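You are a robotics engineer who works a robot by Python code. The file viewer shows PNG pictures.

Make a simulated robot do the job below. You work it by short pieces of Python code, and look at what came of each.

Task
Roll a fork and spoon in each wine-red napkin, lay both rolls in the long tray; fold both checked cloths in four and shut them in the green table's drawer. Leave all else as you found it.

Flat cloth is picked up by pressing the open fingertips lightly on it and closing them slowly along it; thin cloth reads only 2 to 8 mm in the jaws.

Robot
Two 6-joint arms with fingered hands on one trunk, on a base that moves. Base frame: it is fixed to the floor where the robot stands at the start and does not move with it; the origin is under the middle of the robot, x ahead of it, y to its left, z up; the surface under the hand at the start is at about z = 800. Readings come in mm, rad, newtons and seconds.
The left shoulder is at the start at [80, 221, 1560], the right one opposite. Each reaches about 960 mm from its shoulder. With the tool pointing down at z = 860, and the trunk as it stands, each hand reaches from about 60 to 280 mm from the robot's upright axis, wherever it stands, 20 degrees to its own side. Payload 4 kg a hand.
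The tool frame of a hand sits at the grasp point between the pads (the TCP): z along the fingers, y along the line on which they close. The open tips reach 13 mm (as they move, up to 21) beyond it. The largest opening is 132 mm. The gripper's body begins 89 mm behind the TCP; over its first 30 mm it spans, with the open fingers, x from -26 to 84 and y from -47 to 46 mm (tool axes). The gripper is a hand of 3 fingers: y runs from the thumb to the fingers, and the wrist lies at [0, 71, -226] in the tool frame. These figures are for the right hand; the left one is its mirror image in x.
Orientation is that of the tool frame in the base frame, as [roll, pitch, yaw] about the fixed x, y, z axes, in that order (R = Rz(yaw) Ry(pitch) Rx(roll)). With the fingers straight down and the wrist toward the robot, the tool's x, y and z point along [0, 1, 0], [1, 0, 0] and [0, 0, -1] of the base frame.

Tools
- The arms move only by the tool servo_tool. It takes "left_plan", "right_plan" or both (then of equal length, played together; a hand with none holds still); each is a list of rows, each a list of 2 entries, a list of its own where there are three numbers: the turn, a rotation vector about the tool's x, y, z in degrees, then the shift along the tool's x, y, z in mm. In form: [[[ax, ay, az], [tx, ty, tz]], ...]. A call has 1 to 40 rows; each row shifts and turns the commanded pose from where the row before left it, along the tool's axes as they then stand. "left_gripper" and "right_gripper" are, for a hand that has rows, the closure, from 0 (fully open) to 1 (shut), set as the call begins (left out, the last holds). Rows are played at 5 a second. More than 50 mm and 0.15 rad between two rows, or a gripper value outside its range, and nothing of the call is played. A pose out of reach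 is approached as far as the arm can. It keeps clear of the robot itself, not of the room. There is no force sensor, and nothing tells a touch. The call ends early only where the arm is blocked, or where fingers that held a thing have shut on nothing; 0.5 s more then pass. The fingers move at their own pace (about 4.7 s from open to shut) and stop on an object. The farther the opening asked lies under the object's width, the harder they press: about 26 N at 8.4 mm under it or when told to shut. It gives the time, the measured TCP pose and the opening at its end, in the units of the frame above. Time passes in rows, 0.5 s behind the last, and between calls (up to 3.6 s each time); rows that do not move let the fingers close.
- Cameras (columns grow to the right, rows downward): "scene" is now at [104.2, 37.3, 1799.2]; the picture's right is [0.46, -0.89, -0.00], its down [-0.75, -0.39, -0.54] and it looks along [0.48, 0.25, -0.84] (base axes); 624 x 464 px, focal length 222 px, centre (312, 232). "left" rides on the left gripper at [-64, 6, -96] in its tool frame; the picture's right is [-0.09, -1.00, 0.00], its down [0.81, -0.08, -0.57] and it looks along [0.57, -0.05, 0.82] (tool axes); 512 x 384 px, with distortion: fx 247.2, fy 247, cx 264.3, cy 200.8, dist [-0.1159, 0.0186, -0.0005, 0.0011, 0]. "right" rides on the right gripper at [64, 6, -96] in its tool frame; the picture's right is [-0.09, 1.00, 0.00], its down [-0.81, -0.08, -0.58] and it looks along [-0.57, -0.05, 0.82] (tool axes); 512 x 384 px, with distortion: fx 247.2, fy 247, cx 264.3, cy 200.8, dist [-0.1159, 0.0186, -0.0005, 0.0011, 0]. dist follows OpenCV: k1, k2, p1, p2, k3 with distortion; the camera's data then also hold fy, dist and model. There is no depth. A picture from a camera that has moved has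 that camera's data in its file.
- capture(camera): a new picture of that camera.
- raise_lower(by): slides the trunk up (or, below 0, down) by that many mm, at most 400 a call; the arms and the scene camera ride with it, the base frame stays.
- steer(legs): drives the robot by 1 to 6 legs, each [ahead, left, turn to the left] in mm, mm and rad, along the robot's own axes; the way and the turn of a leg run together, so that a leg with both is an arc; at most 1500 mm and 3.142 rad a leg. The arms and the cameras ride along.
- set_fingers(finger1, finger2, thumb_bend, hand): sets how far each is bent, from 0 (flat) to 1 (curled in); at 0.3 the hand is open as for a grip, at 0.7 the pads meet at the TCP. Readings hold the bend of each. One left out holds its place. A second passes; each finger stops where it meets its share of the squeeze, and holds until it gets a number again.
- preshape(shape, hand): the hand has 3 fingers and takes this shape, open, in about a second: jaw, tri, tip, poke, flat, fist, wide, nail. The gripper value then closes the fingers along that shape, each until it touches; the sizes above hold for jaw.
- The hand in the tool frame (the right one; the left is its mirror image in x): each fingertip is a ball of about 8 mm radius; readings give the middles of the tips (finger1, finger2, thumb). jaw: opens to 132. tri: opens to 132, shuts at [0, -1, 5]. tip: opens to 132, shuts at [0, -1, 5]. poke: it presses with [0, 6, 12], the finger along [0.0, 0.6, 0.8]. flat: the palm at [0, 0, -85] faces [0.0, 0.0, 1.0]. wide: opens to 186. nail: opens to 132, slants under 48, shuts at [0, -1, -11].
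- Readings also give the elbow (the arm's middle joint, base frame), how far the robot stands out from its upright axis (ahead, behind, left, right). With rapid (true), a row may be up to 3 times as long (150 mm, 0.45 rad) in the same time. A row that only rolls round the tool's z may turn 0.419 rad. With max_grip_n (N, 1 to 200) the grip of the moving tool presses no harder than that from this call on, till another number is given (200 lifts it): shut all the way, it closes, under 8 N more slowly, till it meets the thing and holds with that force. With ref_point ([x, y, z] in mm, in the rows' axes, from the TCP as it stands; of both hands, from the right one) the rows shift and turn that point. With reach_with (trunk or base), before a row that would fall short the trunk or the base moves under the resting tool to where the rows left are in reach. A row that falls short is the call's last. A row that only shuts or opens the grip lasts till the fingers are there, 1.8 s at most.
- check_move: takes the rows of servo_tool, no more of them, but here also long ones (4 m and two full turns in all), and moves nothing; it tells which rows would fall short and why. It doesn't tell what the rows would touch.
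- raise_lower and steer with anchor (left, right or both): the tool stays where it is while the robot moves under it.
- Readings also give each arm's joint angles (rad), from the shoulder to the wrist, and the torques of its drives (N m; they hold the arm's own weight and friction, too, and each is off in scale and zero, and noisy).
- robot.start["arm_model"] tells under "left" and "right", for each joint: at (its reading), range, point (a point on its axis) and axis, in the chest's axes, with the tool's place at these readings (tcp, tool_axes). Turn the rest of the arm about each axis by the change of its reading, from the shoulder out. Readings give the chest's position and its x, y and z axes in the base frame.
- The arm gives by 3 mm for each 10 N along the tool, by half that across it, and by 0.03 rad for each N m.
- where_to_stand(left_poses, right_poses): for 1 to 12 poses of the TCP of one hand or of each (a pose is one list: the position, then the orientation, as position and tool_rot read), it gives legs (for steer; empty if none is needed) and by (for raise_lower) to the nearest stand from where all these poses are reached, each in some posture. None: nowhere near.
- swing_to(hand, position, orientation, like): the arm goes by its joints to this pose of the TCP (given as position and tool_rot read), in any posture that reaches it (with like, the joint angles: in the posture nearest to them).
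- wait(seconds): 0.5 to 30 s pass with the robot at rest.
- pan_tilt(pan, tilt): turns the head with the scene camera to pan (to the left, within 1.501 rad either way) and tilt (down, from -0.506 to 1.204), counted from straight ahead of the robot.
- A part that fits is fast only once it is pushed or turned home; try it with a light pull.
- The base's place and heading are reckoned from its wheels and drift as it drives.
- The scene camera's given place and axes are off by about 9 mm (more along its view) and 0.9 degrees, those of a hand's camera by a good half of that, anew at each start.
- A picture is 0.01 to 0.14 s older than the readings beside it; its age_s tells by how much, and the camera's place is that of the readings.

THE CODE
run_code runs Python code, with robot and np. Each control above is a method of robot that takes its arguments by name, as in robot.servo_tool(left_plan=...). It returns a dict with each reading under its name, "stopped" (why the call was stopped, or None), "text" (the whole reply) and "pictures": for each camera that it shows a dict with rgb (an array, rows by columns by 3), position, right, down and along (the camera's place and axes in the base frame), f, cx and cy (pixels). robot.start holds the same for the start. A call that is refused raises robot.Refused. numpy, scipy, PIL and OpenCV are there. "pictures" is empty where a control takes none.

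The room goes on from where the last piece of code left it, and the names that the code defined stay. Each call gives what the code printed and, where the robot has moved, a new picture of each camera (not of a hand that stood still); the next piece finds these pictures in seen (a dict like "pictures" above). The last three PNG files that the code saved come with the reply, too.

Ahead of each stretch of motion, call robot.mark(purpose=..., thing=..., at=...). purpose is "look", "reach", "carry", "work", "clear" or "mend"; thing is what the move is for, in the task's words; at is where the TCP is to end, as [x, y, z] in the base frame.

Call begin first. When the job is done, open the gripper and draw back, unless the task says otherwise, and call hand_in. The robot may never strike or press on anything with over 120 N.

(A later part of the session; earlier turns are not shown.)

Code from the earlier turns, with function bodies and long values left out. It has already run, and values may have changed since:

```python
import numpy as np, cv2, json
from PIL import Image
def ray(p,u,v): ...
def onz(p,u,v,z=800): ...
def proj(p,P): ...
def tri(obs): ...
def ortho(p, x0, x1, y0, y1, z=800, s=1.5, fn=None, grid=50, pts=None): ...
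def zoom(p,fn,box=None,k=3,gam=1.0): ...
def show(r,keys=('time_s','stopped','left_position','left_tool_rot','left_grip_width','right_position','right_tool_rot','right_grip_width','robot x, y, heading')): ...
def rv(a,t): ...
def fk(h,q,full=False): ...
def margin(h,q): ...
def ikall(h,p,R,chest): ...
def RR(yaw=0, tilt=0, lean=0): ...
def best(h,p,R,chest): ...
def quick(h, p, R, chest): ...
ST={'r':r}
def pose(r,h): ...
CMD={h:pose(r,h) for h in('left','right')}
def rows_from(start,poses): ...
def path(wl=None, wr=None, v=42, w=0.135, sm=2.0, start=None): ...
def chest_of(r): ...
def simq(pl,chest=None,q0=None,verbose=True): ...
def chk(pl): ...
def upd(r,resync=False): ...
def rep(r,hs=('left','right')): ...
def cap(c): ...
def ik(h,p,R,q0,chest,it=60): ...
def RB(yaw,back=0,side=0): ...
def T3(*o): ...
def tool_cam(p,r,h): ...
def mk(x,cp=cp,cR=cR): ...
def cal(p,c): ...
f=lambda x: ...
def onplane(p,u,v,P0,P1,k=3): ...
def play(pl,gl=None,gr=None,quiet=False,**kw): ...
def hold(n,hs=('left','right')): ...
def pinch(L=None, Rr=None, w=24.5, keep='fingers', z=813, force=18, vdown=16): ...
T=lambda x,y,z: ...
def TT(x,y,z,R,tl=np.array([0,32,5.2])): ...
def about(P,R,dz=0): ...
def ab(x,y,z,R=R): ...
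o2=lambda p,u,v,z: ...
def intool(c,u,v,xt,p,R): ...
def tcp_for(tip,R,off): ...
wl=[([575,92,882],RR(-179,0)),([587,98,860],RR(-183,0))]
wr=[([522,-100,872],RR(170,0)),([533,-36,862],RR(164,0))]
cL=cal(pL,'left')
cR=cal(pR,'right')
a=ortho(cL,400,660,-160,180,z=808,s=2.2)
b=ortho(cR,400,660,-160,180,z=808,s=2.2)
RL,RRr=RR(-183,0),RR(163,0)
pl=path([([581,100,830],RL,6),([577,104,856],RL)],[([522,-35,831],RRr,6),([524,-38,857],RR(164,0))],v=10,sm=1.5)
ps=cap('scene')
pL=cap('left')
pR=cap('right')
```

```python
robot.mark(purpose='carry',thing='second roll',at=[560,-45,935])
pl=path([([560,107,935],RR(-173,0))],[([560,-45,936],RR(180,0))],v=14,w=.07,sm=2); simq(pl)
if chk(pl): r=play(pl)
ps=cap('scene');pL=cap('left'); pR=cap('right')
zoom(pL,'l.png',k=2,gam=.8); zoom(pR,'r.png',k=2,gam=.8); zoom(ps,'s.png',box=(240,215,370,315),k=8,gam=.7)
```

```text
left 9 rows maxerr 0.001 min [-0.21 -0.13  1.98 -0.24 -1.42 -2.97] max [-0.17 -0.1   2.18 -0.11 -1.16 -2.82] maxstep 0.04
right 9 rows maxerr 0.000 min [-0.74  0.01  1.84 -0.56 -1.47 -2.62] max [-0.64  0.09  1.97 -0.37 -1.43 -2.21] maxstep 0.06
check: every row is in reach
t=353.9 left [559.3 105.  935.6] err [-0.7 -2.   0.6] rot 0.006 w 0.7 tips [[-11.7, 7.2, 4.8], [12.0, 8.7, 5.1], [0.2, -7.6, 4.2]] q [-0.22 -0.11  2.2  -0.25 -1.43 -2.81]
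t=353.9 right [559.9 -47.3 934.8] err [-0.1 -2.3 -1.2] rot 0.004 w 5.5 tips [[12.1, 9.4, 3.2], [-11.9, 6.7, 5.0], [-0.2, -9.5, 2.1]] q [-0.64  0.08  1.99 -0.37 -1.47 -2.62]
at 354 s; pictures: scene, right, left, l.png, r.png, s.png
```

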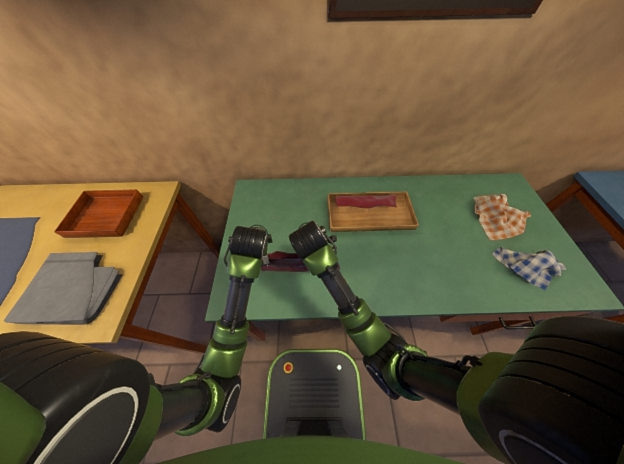

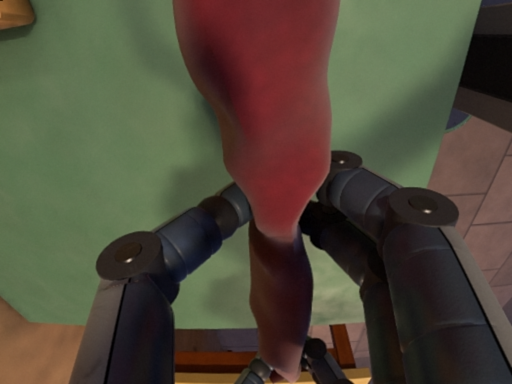

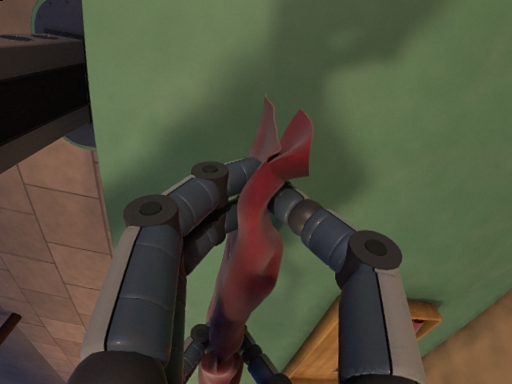

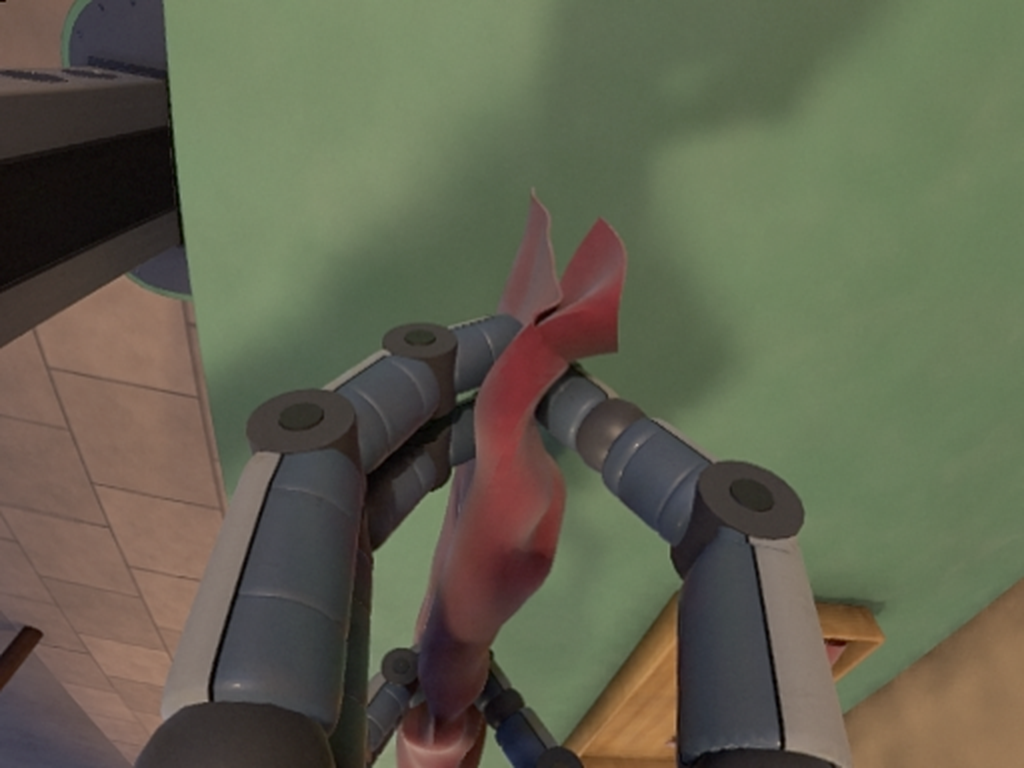

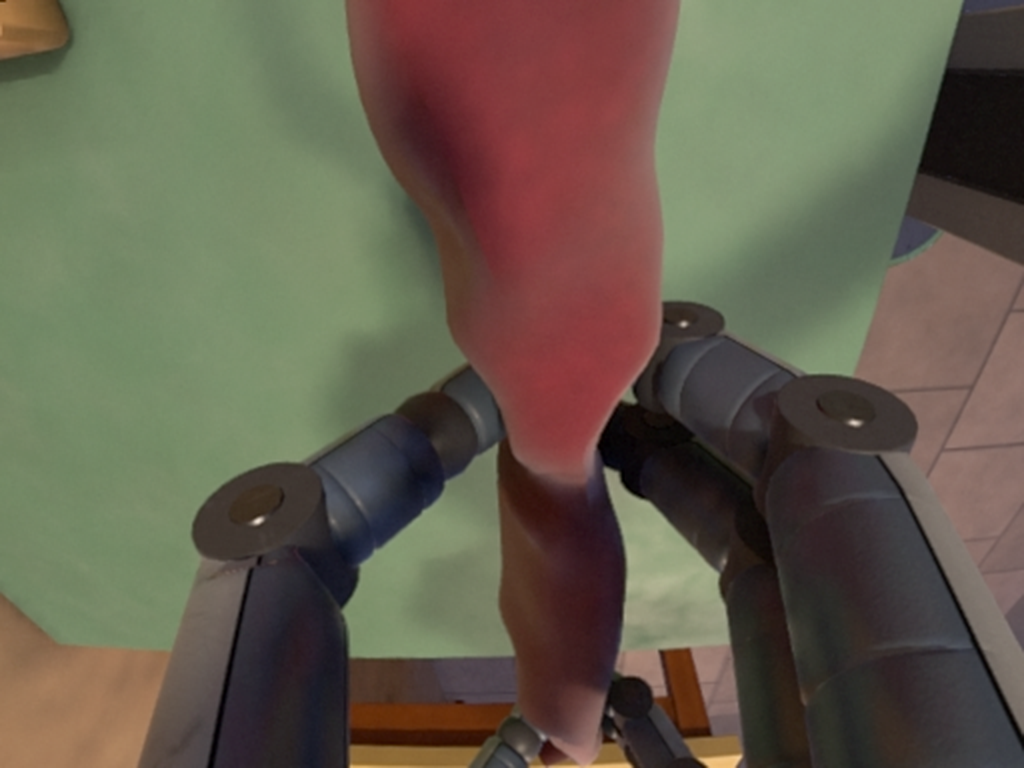

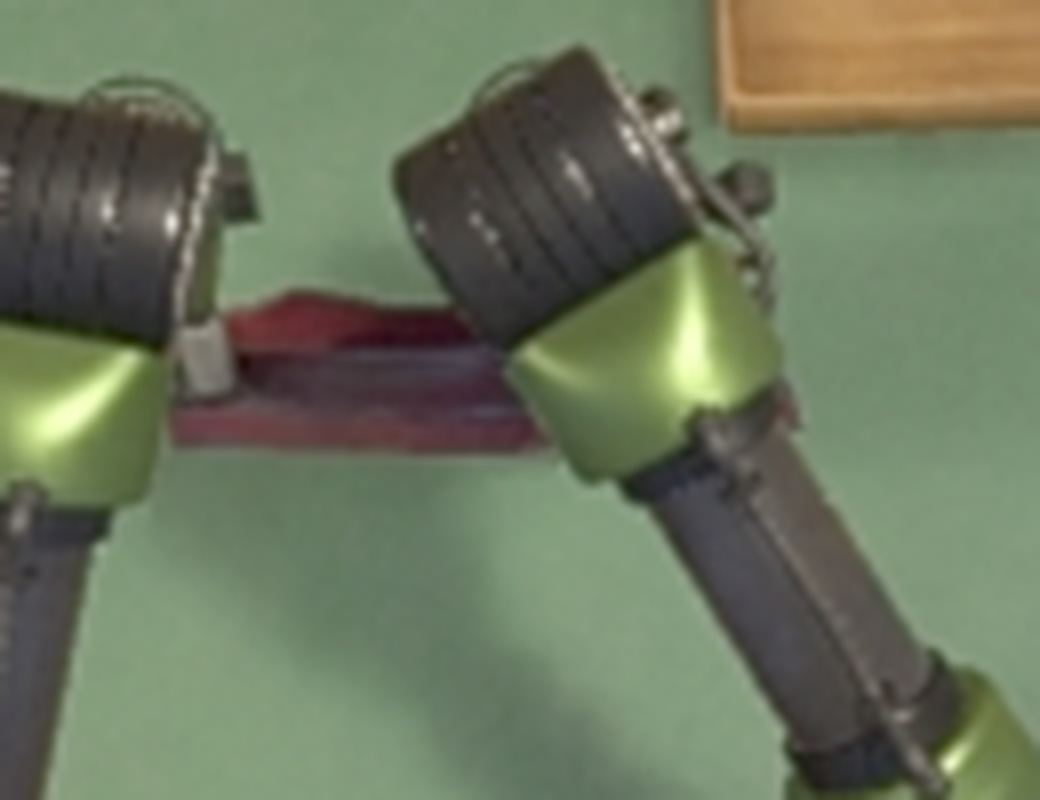

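```python
def leg_to(x,y,th):
    bx,by,bt=ST['r']['robot x, y, heading']; dx,dy=x-bx,y-by
    return [dx*np.cos(bt)+dy*np.sin(bt),-dx*np.sin(bt)+dy*np.cos(bt),th-bt]
robot.mark(purpose='carry',thing='second roll: to the long tray',at=[668,-340,935])
print(leg_to(204,-330,-0.041))
r=upd(robot.steer(legs=[[round(v,3) for v in leg_to(204,-330,-0.041)]]),True); show(r)
ps=cap('scene');pL=cap('left'); pR=cap('right')
cL=cal(pL,'left'); cR=cal(pR,'right')
a=ortho(cL,700,960,-560,-120,z=815,s=2); b=ortho(cR,700,960,-560,-120,z=815,s=2)
Image.fromarray(np.vstack([a,b])).save('o.png')
zoom(ps,'s.png',box=(220,170,410,310),k=6,gam=.8)
```

```text
[np.float64(119.26763604476076), np.float64(-284.65061214108516), 0.0]
{'time_s': 365.6, 'stopped': None, 'left_position': [660.5, -185.4, 935.5], 'left_tool_rot': [-3.14, 0.0, -1.454], 'left_grip_width': 0.7, 'right_position': [661.6, -337.9, 935.2], 'right_tool_rot': [3.138, -0.002, -1.569], 'right_grip_width': 5.5, 'robot x, y, heading': [194.6, -333.2, -0.043]}
at 366 s; pictures: scene, right, left, o.png, s.png
```

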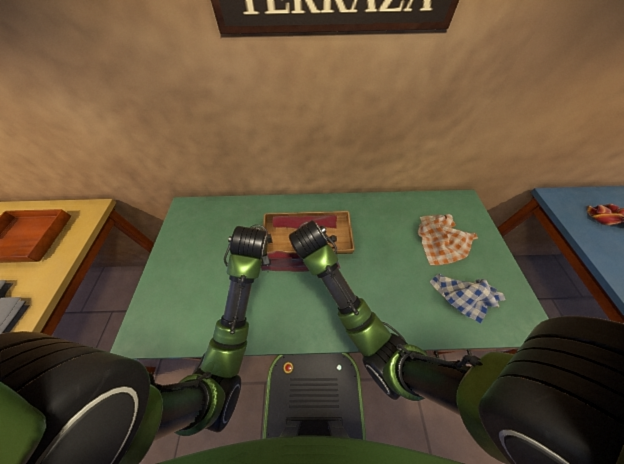

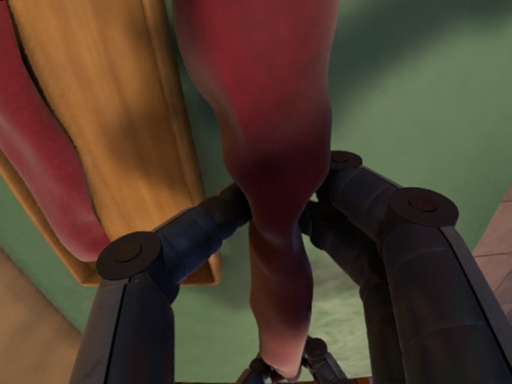

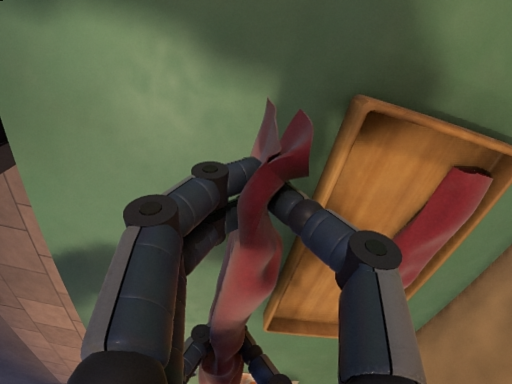

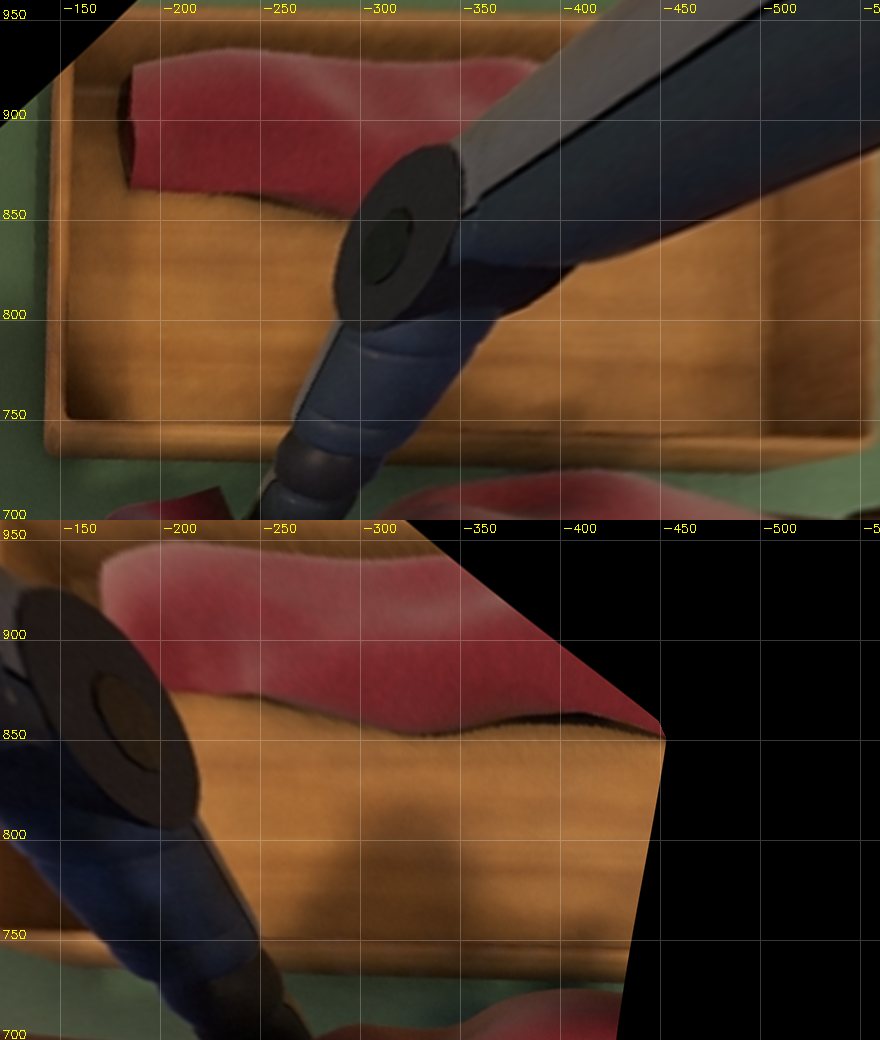

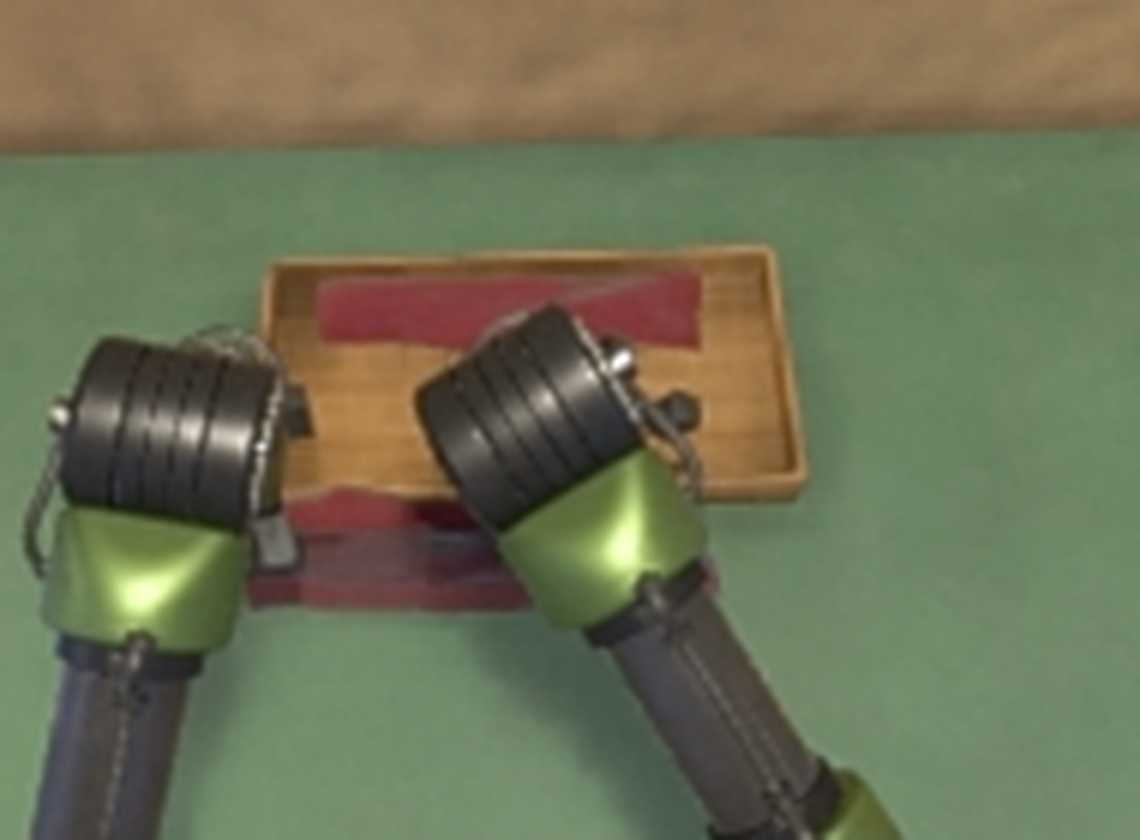

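```python
def onx(p,u,v,x):
    o,d=ray(p,u,v); return o+d*(x-o[0])/d[0]
print('pinch px',proj(ps,np.array([[660.5,-185.4,930]])), 'tail',[onx(ps,220+400/6,170+610/6,x).round() for x in (650,660)])
print('tray corner by scene',onz(ps,220+805/6,170+480/6,830),onz(ps,220+770/6,170+246/6,830),onz(ps,220+268/6,170+260/6,830))
print('L tail corner',[onx(cL,266.5,94,x).round() for x in (655,660,665)], [onz(cL,266.5,94,z).round() for z in (810,830,850)])
def both(x,z,t=0,yl=-222,yr=-374,dxr=-3): return ([x,yl,z],RR(-174,t)),([x+dxr,yr,z],RR(179,t))
W=[both(720,958),both(846,950,4),both(846,912,4),both(820,878,0),both(796,848,-6),both(786,828,-11)]
pl=path([w[0] for w in W],[w[1] for w in W],v=24); simq(pl); chk(pl)
```

```text
pinch px [[265.83 257.88]] tail [array([ 650., -249.,  824.]), array([ 660., -247.,  800.])]
tray corner by scene [ 732.01 -525.4   830.  ] [ 935.12 -527.24  830.  ] [ 936.43 -142.82  830.  ]
L tail corner [array([ 655., -146.,  883.]), array([ 660., -168.,  772.]), array([ 665., -189.,  661.])] [array([ 658., -161.,  810.]), array([ 657., -157.,  830.]), array([ 656., -153.,  850.])]
left 17 rows maxerr 0.001 min [-0.26 -0.09  1.42 -0.26 -1.47 -2.81] max [-0.19  0.32  2.18 -0.17 -1.18 -2.78] maxstep 0.07
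right 17 rows maxerr 0.001 min [-0.62  0.1   1.26 -0.36 -1.47 -2.77] max [-0.4   0.41  1.97 -0.19 -1.14 -2.64] maxstep 0.08
check: every row is in reach
at 366 s; pictures: scene
```

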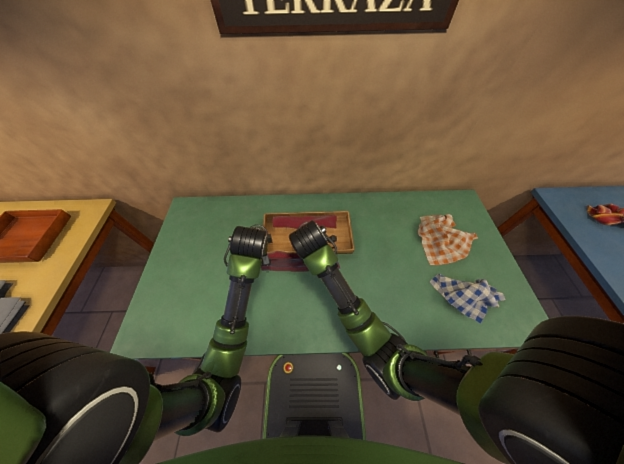

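```python
robot.mark(purpose='carry',thing='second roll: into the long tray',at=[788,-374,835])
W=[both(700,968),both(780,968,2),both(848,956,4),both(850,922,4),both(822,890,1),both(798,860,-5),both(789,840,-9)]
vs=[24,28,24,12,12,11,8]
pl=path([w[0]+(v,) for w,v in zip(W,vs)],[w[1]+(v,) for w,v in zip(W,vs)],v=24); simq(pl)
if chk(pl): r=play(pl)
ps=cap('scene');pL=cap('left'); pR=cap('right')
zoom(pL,'l.png',k=2,gam=.8); zoom(pR,'r.png',k=2,gam=.8); zoom(ps,'s.png',box=(240,190,380,290),k=8,gam=.7)
```

```text
left 23 rows maxerr 0.001 min [-0.27 -0.09  1.47 -0.26 -1.5  -2.82] max [-0.19  0.34  2.18 -0.18 -1.19 -2.78] maxstep 0.08
right 23 rows maxerr 0.001 min [-0.62  0.1   1.32 -0.36 -1.5  -2.78] max [-0.4   0.43  1.98 -0.2  -1.16 -2.64] maxstep 0.08
check: every row is in reach
t=371.1 left [ 788.9 -222.4  839.8] err [-0.1 -0.4 -0.2] rot 0.004 w 0.7 tips [[-11.7, 7.2, 4.8], [12.0, 8.7, 5.1], [0.2, -7.6, 4.2]] q [-0.2   0.26  1.49 -0.19 -1.24 -2.78]
t=371.1 right [ 786.1 -374.1  839.9] err [ 0.1 -0.1 -0.1] rot 0.004 w 5.5 tips [[12.1, 9.4, 3.2], [-11.9, 6.7, 5.0], [-0.2, -9.5, 2.1]] q [-0.4   0.36  1.35 -0.21 -1.2  -2.74]
at 371 s; pictures: scene, right, left, l.png, r.png, s.png
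```

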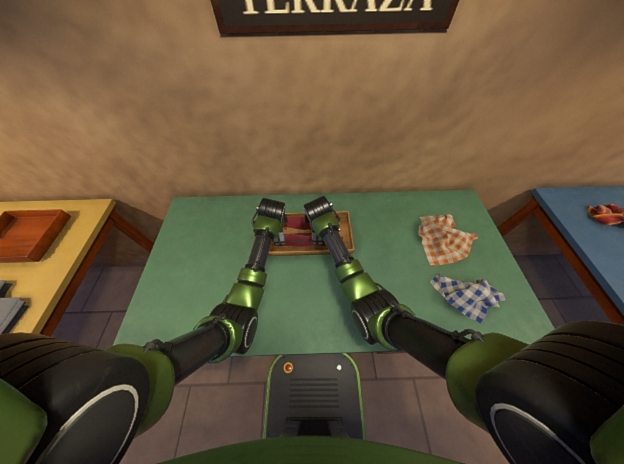

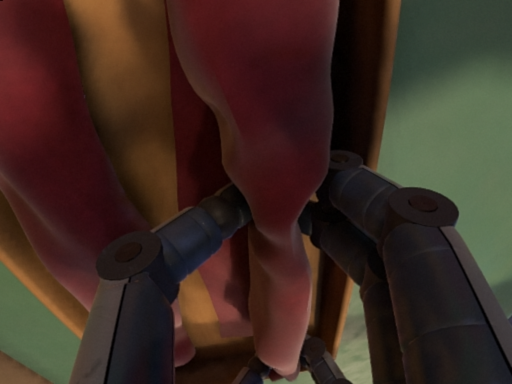

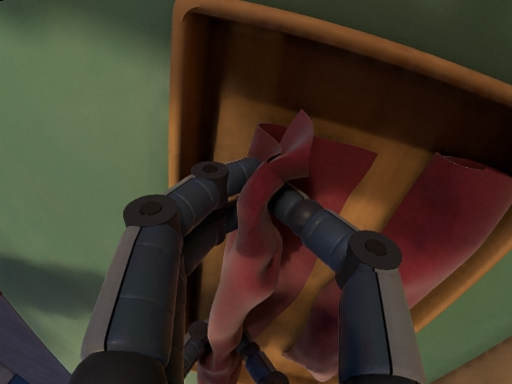

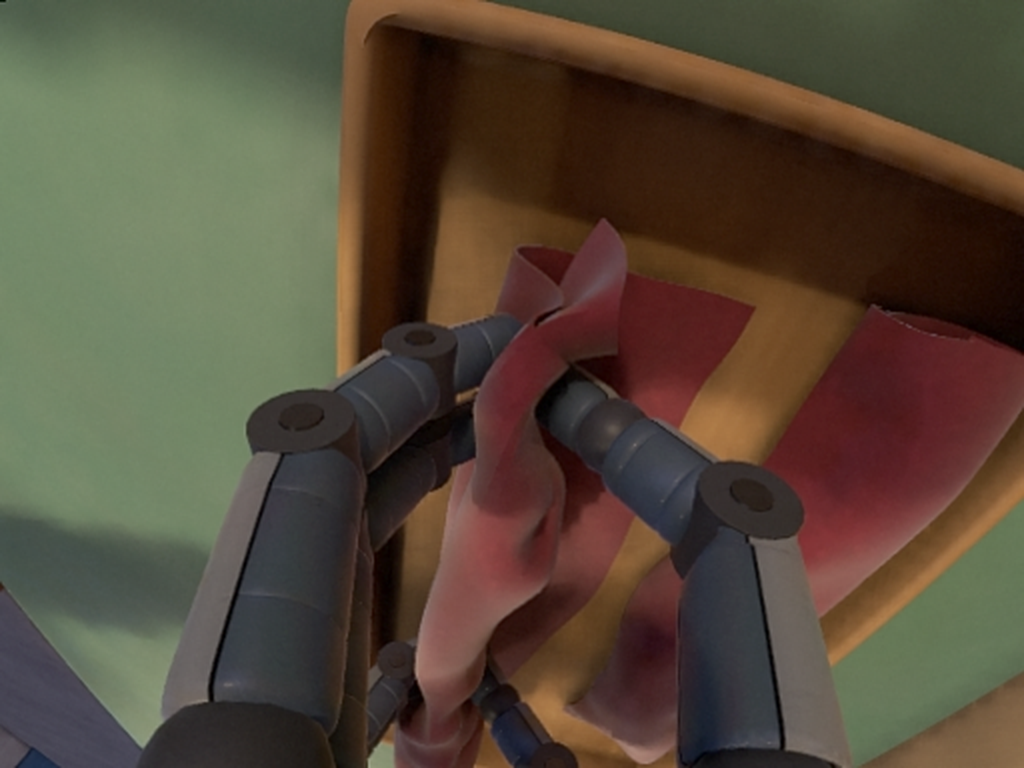

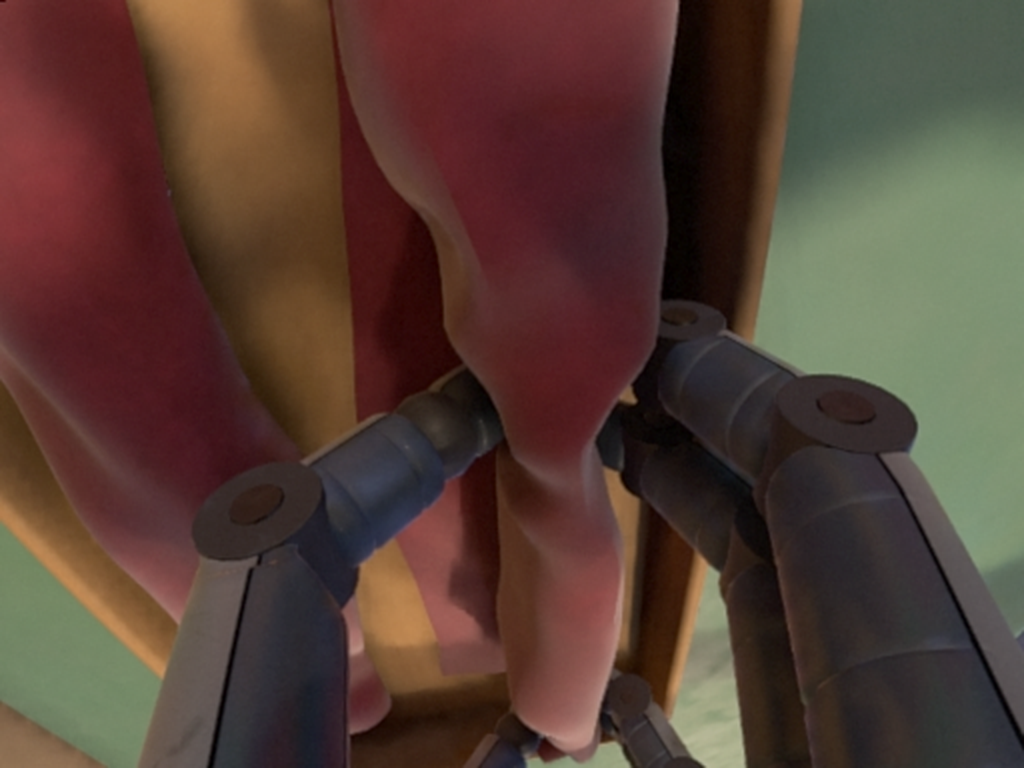

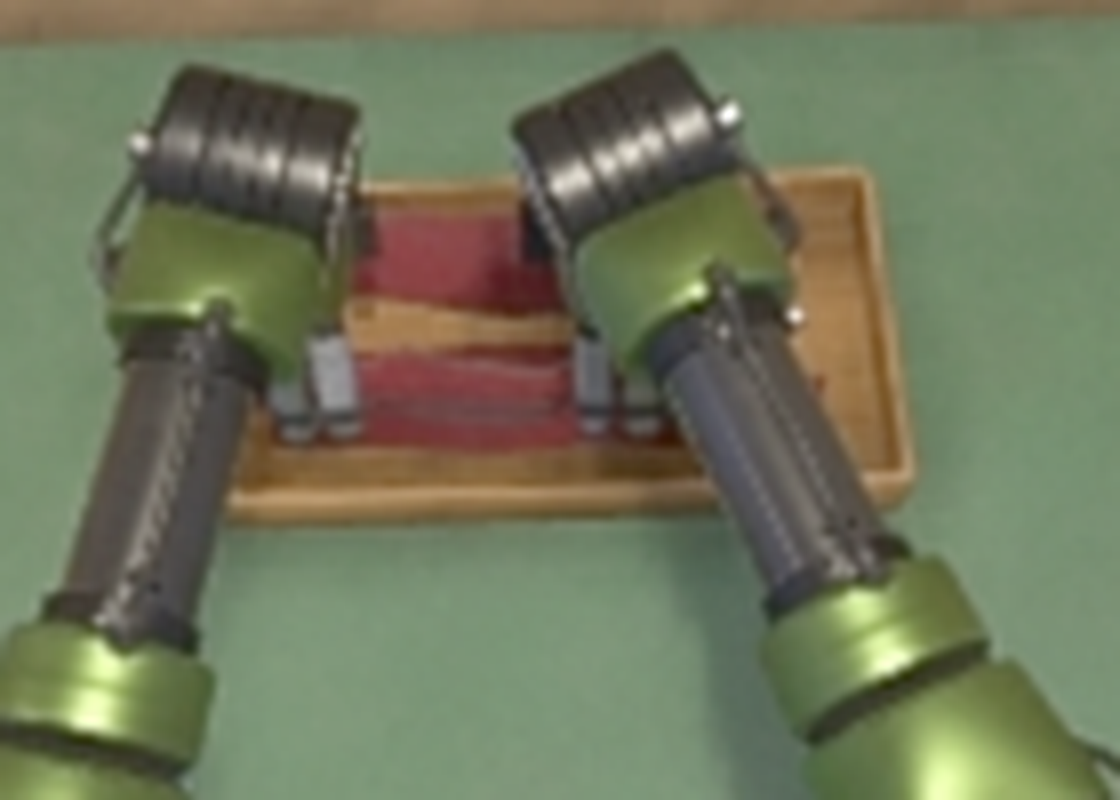

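```python
robot.mark(purpose='carry',thing='second roll: into the long tray',at=[784,-374,829])
W=[both(786,829,-10)]
r=play(path([w[0] for w in W],[w[1] for w in W],v=6,sm=1))
robot.mark(purpose='work',thing='second roll: roll it on to its seam',at=[826,-374,838])
F0={h:CMD[h][0]+CMD[h][1]@np.array([0,9,4.5]) for h in CMD}; print(F0)
pl={'left':[],'right':[]}
for i in range(14):
    w=min(48,5.6*(i+1)); t=-10+16*min(1,(i+1)/9); dx=2.6*max(0,i-4); dz=0.7*max(0,i-4)
    for h,yaw in(('left',-174),('right',179)):
        R=RR(yaw,t); pl[h].append((F0[h]+np.array([dx,0,dz])-R@np.array([0,9+w/2,4.5]),R))
simq(pl)
if chk(pl): r=play(pl,gl=.635,gr=.635)
ps=cap('scene');pL=cap('left'); pR=cap('right')
zoom(pL,'l.png',k=2,gam=.7); zoom(pR,'r.png',k=2,gam=.7); zoom(ps,'s.png',box=(240,190,380,290),k=8,gam=.7)
```

```text
t=372.0 left [ 786.2 -222.3  828.9] err [ 0.2 -0.3 -0.1] rot 0.004 w 0.7 tips [[-11.7, 7.2, 4.8], [12.0, 8.7, 5.1], [0.2, -7.6, 4.2]] q [-0.2   0.27  1.46 -0.18 -1.23 -2.78]
t=372.0 right [ 783.6 -374.   829.2] err [0.6 0.  0.2] rot 0.003 w 5.5 tips [[12.1, 9.4, 3.2], [-11.9, 6.7, 5.0], [-0.2, -9.5, 2.1]] q [-0.4   0.36  1.32 -0.2  -1.19 -2.73]
{'left': array([ 776.41, -223.01,  826.13]), 'right': array([ 773.36, -373.83,  826.13])}
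left 14 rows maxerr 0.001 min [-0.21  0.19  1.46 -0.31 -1.19 -2.78] max [-0.19  0.26  1.52 -0.19 -0.96 -2.7 ] maxstep 0.03
right 14 rows maxerr 0.001 min [-0.43  0.29  1.3  -0.35 -1.16 -2.72] max [-0.41  0.36  1.38 -0.22 -0.94 -2.64] maxstep 0.03
check: every row is in reach
t=375.4 left [ 831.8 -220.   840.9] err [-0.18 -0.37  0.54] rot 0.004 w 49.1 tips [[-12.0, 32.3, 4.9], [12.4, 31.8, 4.7], [-0.1, -32.7, 3.4]] q [-0.21  0.22  1.5  -0.32 -0.97 -2.7 ]
t=375.4 right [ 829.3 -375.6  840.4] err [ 0.2  -1.2   0.04] rot 0.003 w 49.1 tips [[12.0, 32.9, 4.8], [-12.7, 32.6, 4.6], [0.2, -33.4, 4.2]] q [-0.41  0.32  1.37 -0.35 -0.95 -2.65]
at 375 s; pictures: scene, right, left, l.png, r.png, s.png
```

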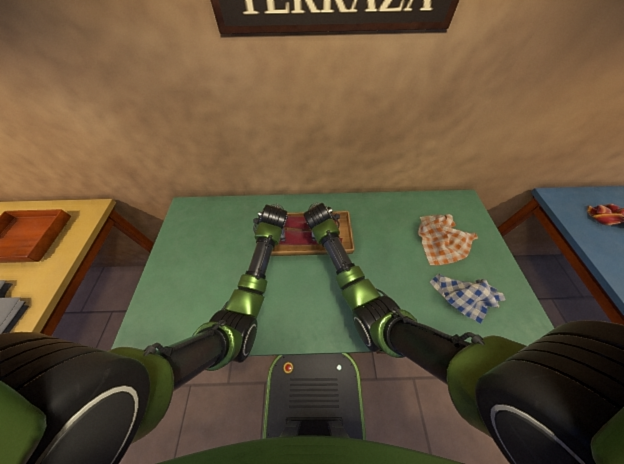

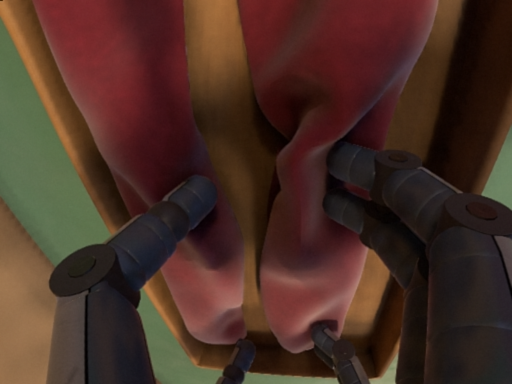

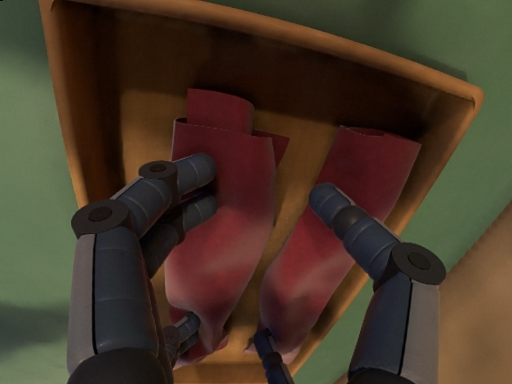

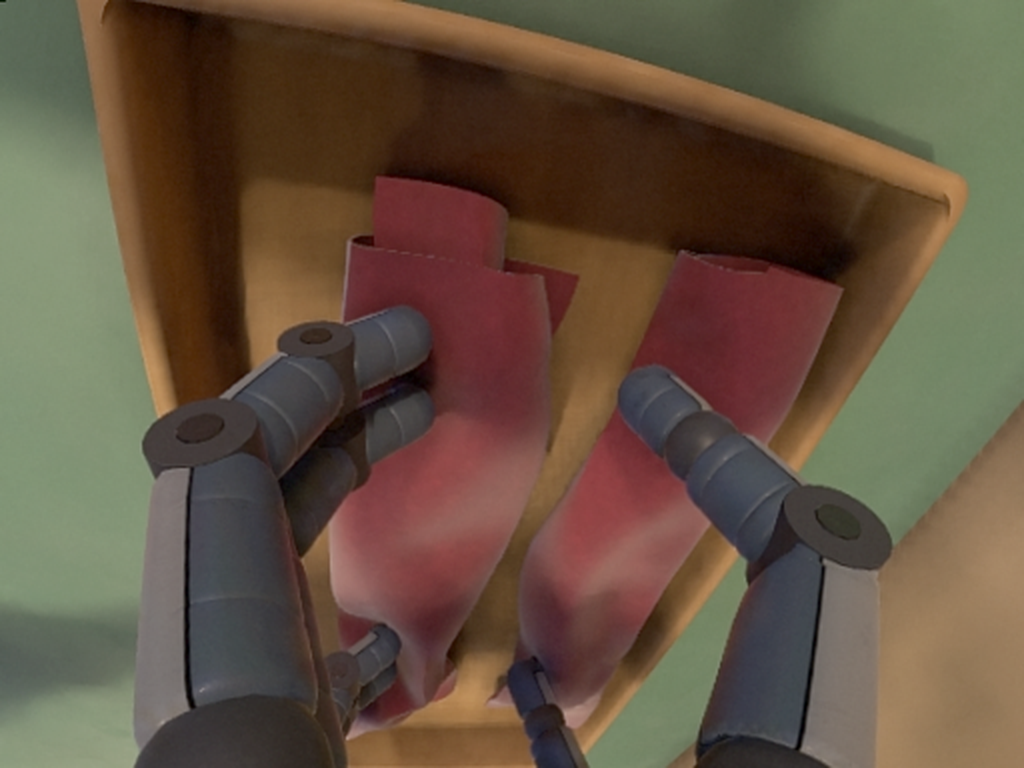

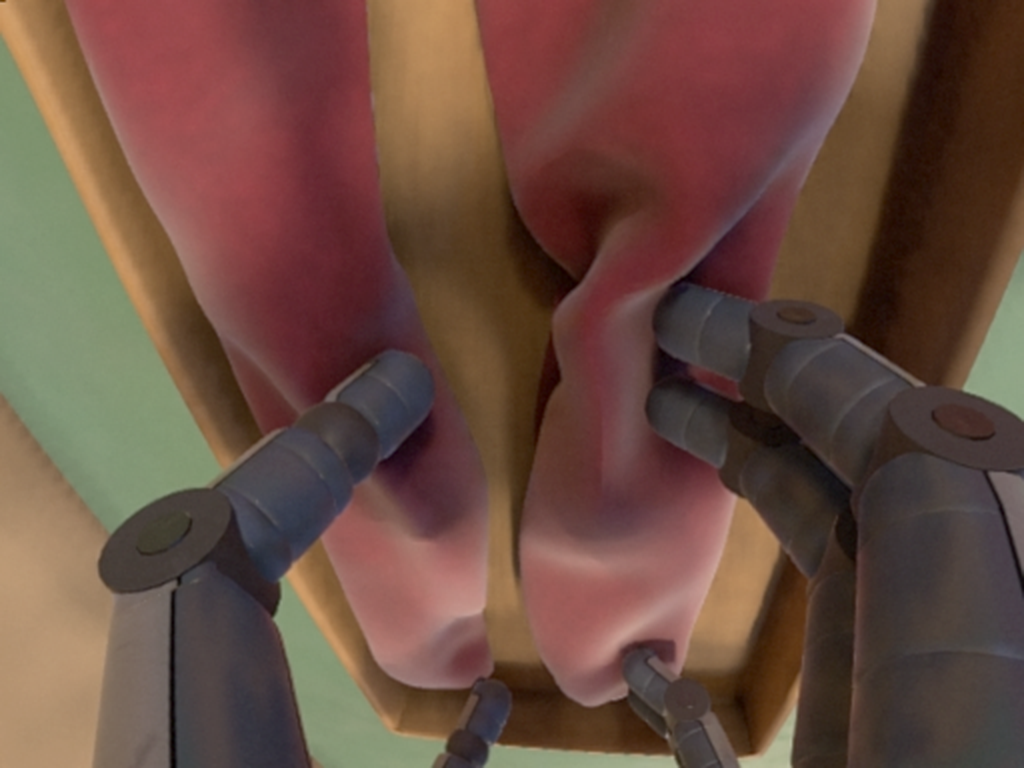

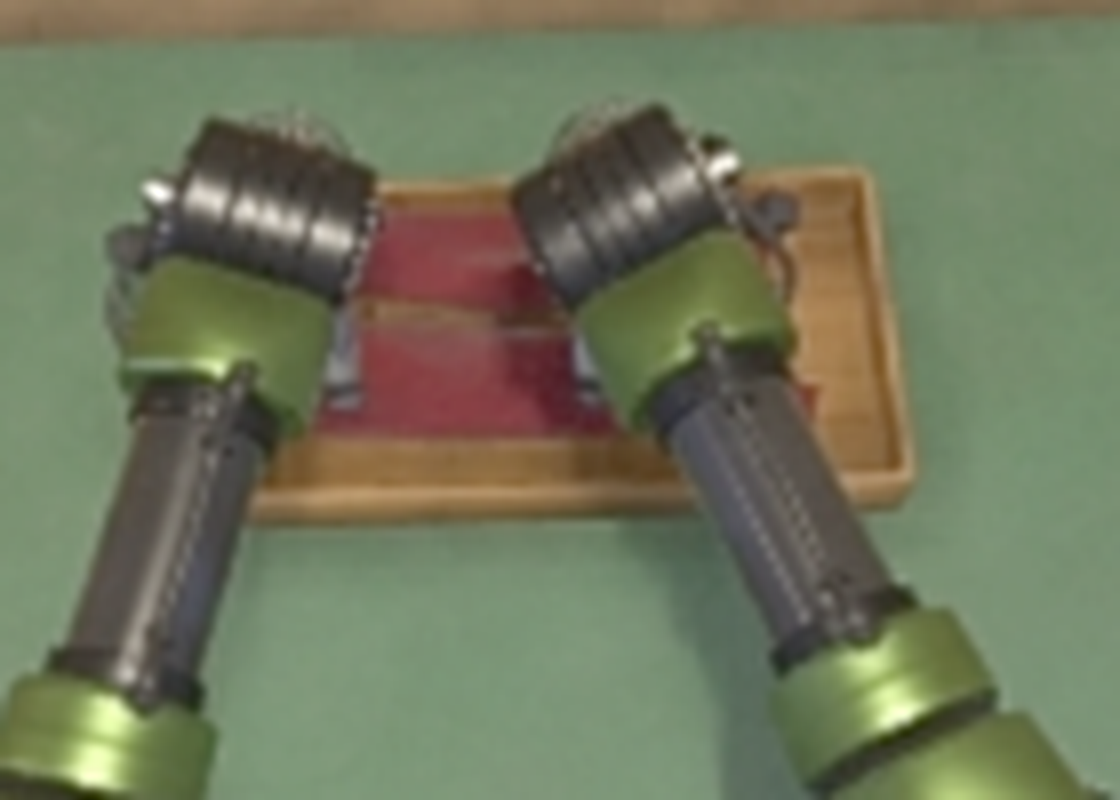

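```python
robot.mark(purpose='clear',thing='second roll',at=[800,-420,930])
def rel(h,d,R=None): return (CMD[h][0]+np.array(d,float),CMD[h][1] if R is None else R)
wl=[rel('left',(4,0,8))+(6,),rel('left',(4,0,40)),([790,-215,930],RR(-176,0))]
wr=[rel('right',(12,0,4))+(6,),rel('right',(14,0,40)),([795,-480,930],RR(176,0))]
pl=path(wl,wr,v=25,sm=1.5); simq(pl)
if chk(pl): r=play(pl)
ps=cap('scene');pL=cap('left'); pR=cap('right')
cL=cal(pL,'left'); cR=cal(pR,'right')
a=ortho(cL,720,960,-560,-120,z=820,s=2.2); b=ortho(cR,720,960,-560,-120,z=820,s=2.2)
Image.fromarray(np.vstack([a,b])).save('o.png')
zoom(pR,'r.png',k=2,gam=.7); zoom(ps,'s.png',box=(240,190,380,290),k=8,gam=.7)
```

```text
left 11 rows maxerr 0.001 min [-0.2   0.22  1.48 -0.31 -1.34 -2.86] max [-0.19  0.24  1.79 -0.2  -0.97 -2.71] maxstep 0.05
right 11 rows maxerr 0.001 min [-0.42  0.27  1.32 -0.35 -1.31 -2.91] max [-0.22  0.37  1.72 -0.16 -0.93 -2.65] maxstep 0.07
check: every row is in reach
t=378.7 left [ 790.3 -216.2  930.3] err [ 0.3 -1.2  0.3] rot 0.004 w 49.1 tips [[-12.0, 32.3, 4.9], [12.4, 31.8, 4.7], [-0.1, -32.7, 3.4]] q [-0.21  0.21  1.8  -0.21 -1.34 -2.85]
t=378.7 right [ 795.3 -481.3  930.5] err [ 0.3 -1.3  0.5] rot 0.005 w 48.8 tips [[12.0, 32.9, 4.8], [-12.7, 32.6, 4.6], [0.2, -33.4, 4.2]] q [-0.21  0.26  1.75 -0.15 -1.32 -2.92]
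at 379 s; pictures: scene, right, left, o.png, r.png, s.png
```

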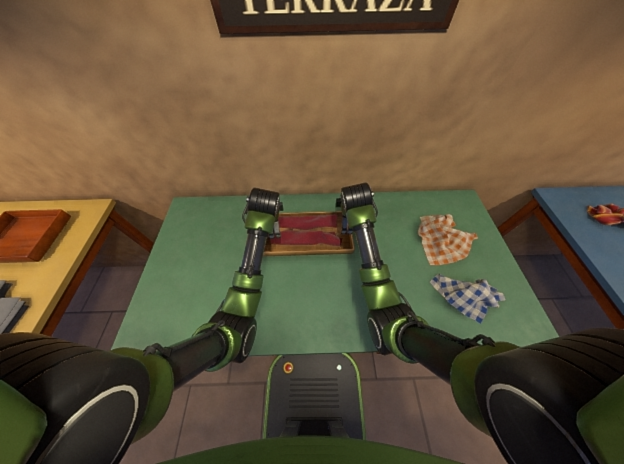

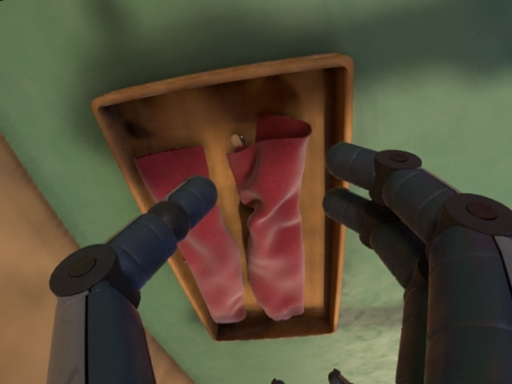

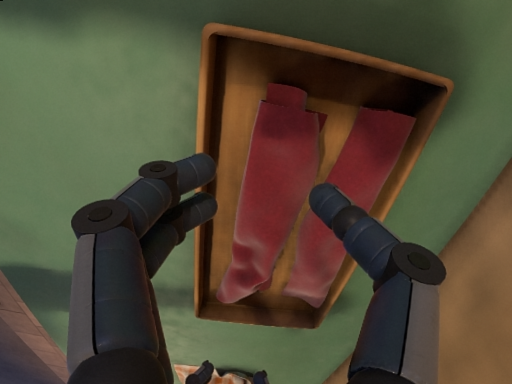

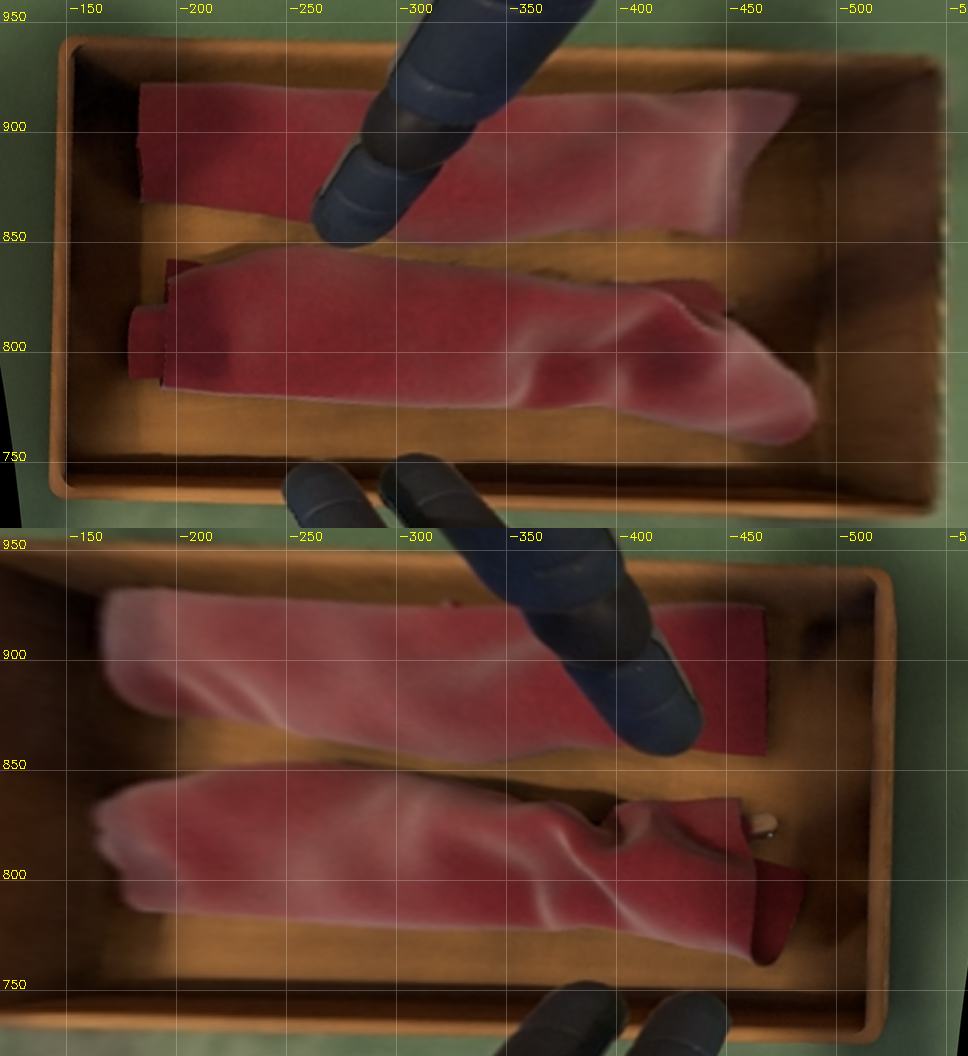

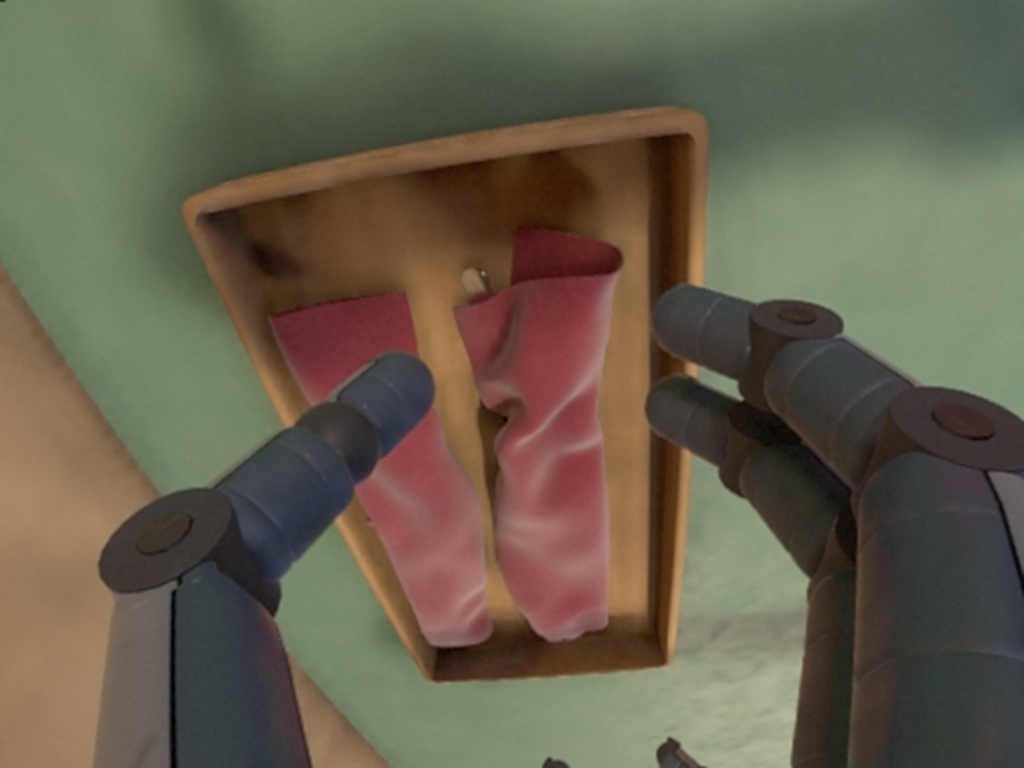

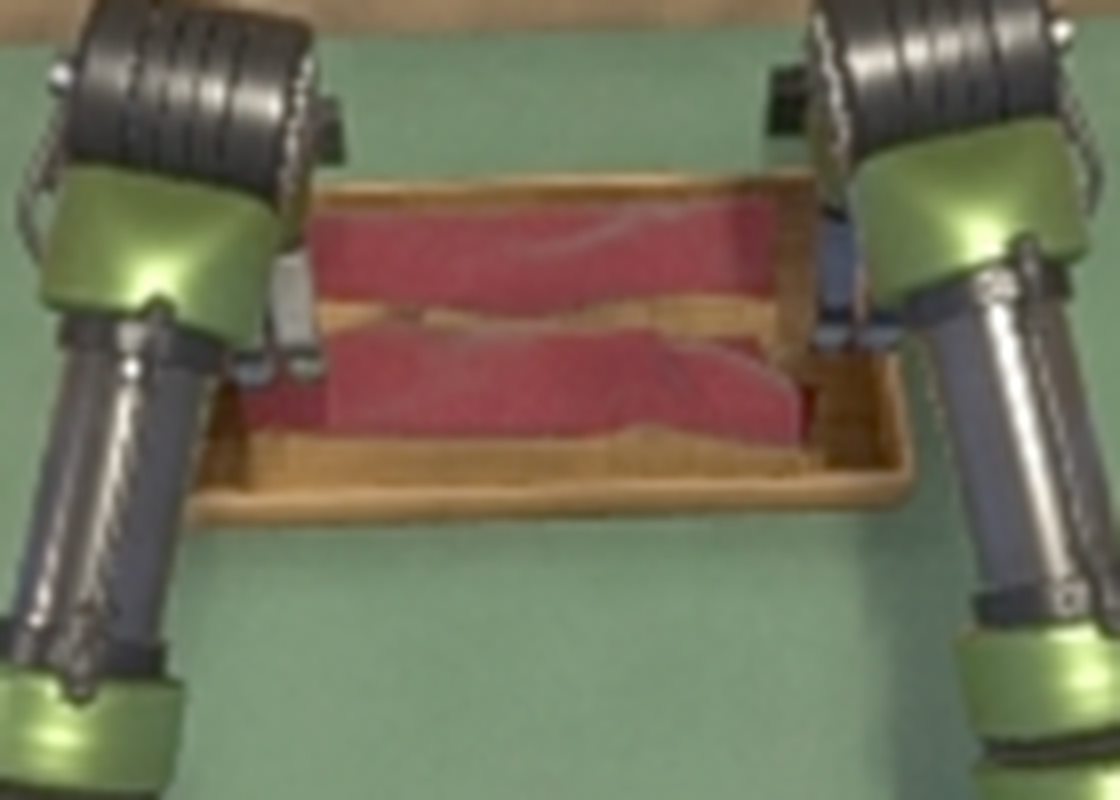

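```python
robot.mark(purpose='reach',thing='blue checked cloth',at=[540,-1060,1010])
pl=path([([635,-215,1010],RR(-178,0))],[([625,-485,1010],RR(174,0))],v=40,sm=1.5); simq(pl)
if chk(pl): r=play(pl,gl=.72,gr=.72)
r=upd(robot.steer(legs=[[round(v,3) for v in leg_to(95,-915,-0.035)]]),True); show(r)
ps=cap('scene');pL=cap('left'); pR=cap('right')
zoom(pL,'l.png',k=2); zoom(pR,'r.png',k=2); zoom(ps,'s.png',k=2)
```

```text
left 7 rows maxerr 0.001 min [-0.31 -0.04  1.83 -0.24 -1.67 -2.87] max [-0.2   0.2   2.37 -0.2  -1.36 -2.86] maxstep 0.12
right 7 rows maxerr 0.001 min [-0.31 -0.04  1.76 -0.24 -1.67 -2.91] max [-0.22  0.24  2.37 -0.17 -1.33 -2.87] maxstep 0.13
check: every row is in reach
t=380.5 left [ 634.5 -216.5 1010.7] err [-0.5 -1.5  0.7] rot 0.004 w 35.9 tips [[-11.6, 26.6, 6.7], [12.1, 25.7, 4.9], [-0.8, -28.6, 3.5]] q [-0.33 -0.04  2.38 -0.26 -1.68 -2.85]
t=380.5 right [ 624.7 -485.9 1010.2] err [-0.3 -0.9  0.2] rot 0.006 w 36.3 tips [[11.8, 26.2, 5.5], [-11.9, 27.0, 6.2], [0.2, -27.1, 3.3]] q [-0.3  -0.05  2.39 -0.23 -1.67 -2.88]
{'time_s': 384.6, 'stopped': None, 'left_position': [536.2, -795.7, 1010.4], 'left_tool_rot': [3.14, 0.002, -1.531], 'left_grip_width': 35.9, 'right_position': [526.8, -1065.5, 1010.3], 'right_tool_rot': [3.142, 0.003, -1.67], 'right_grip_width': 36.3, 'robot x, y, heading': [97.8, -912.8, -0.039]}
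at 385 s; pictures: scene, right, left, l.png, r.png, s.png
```

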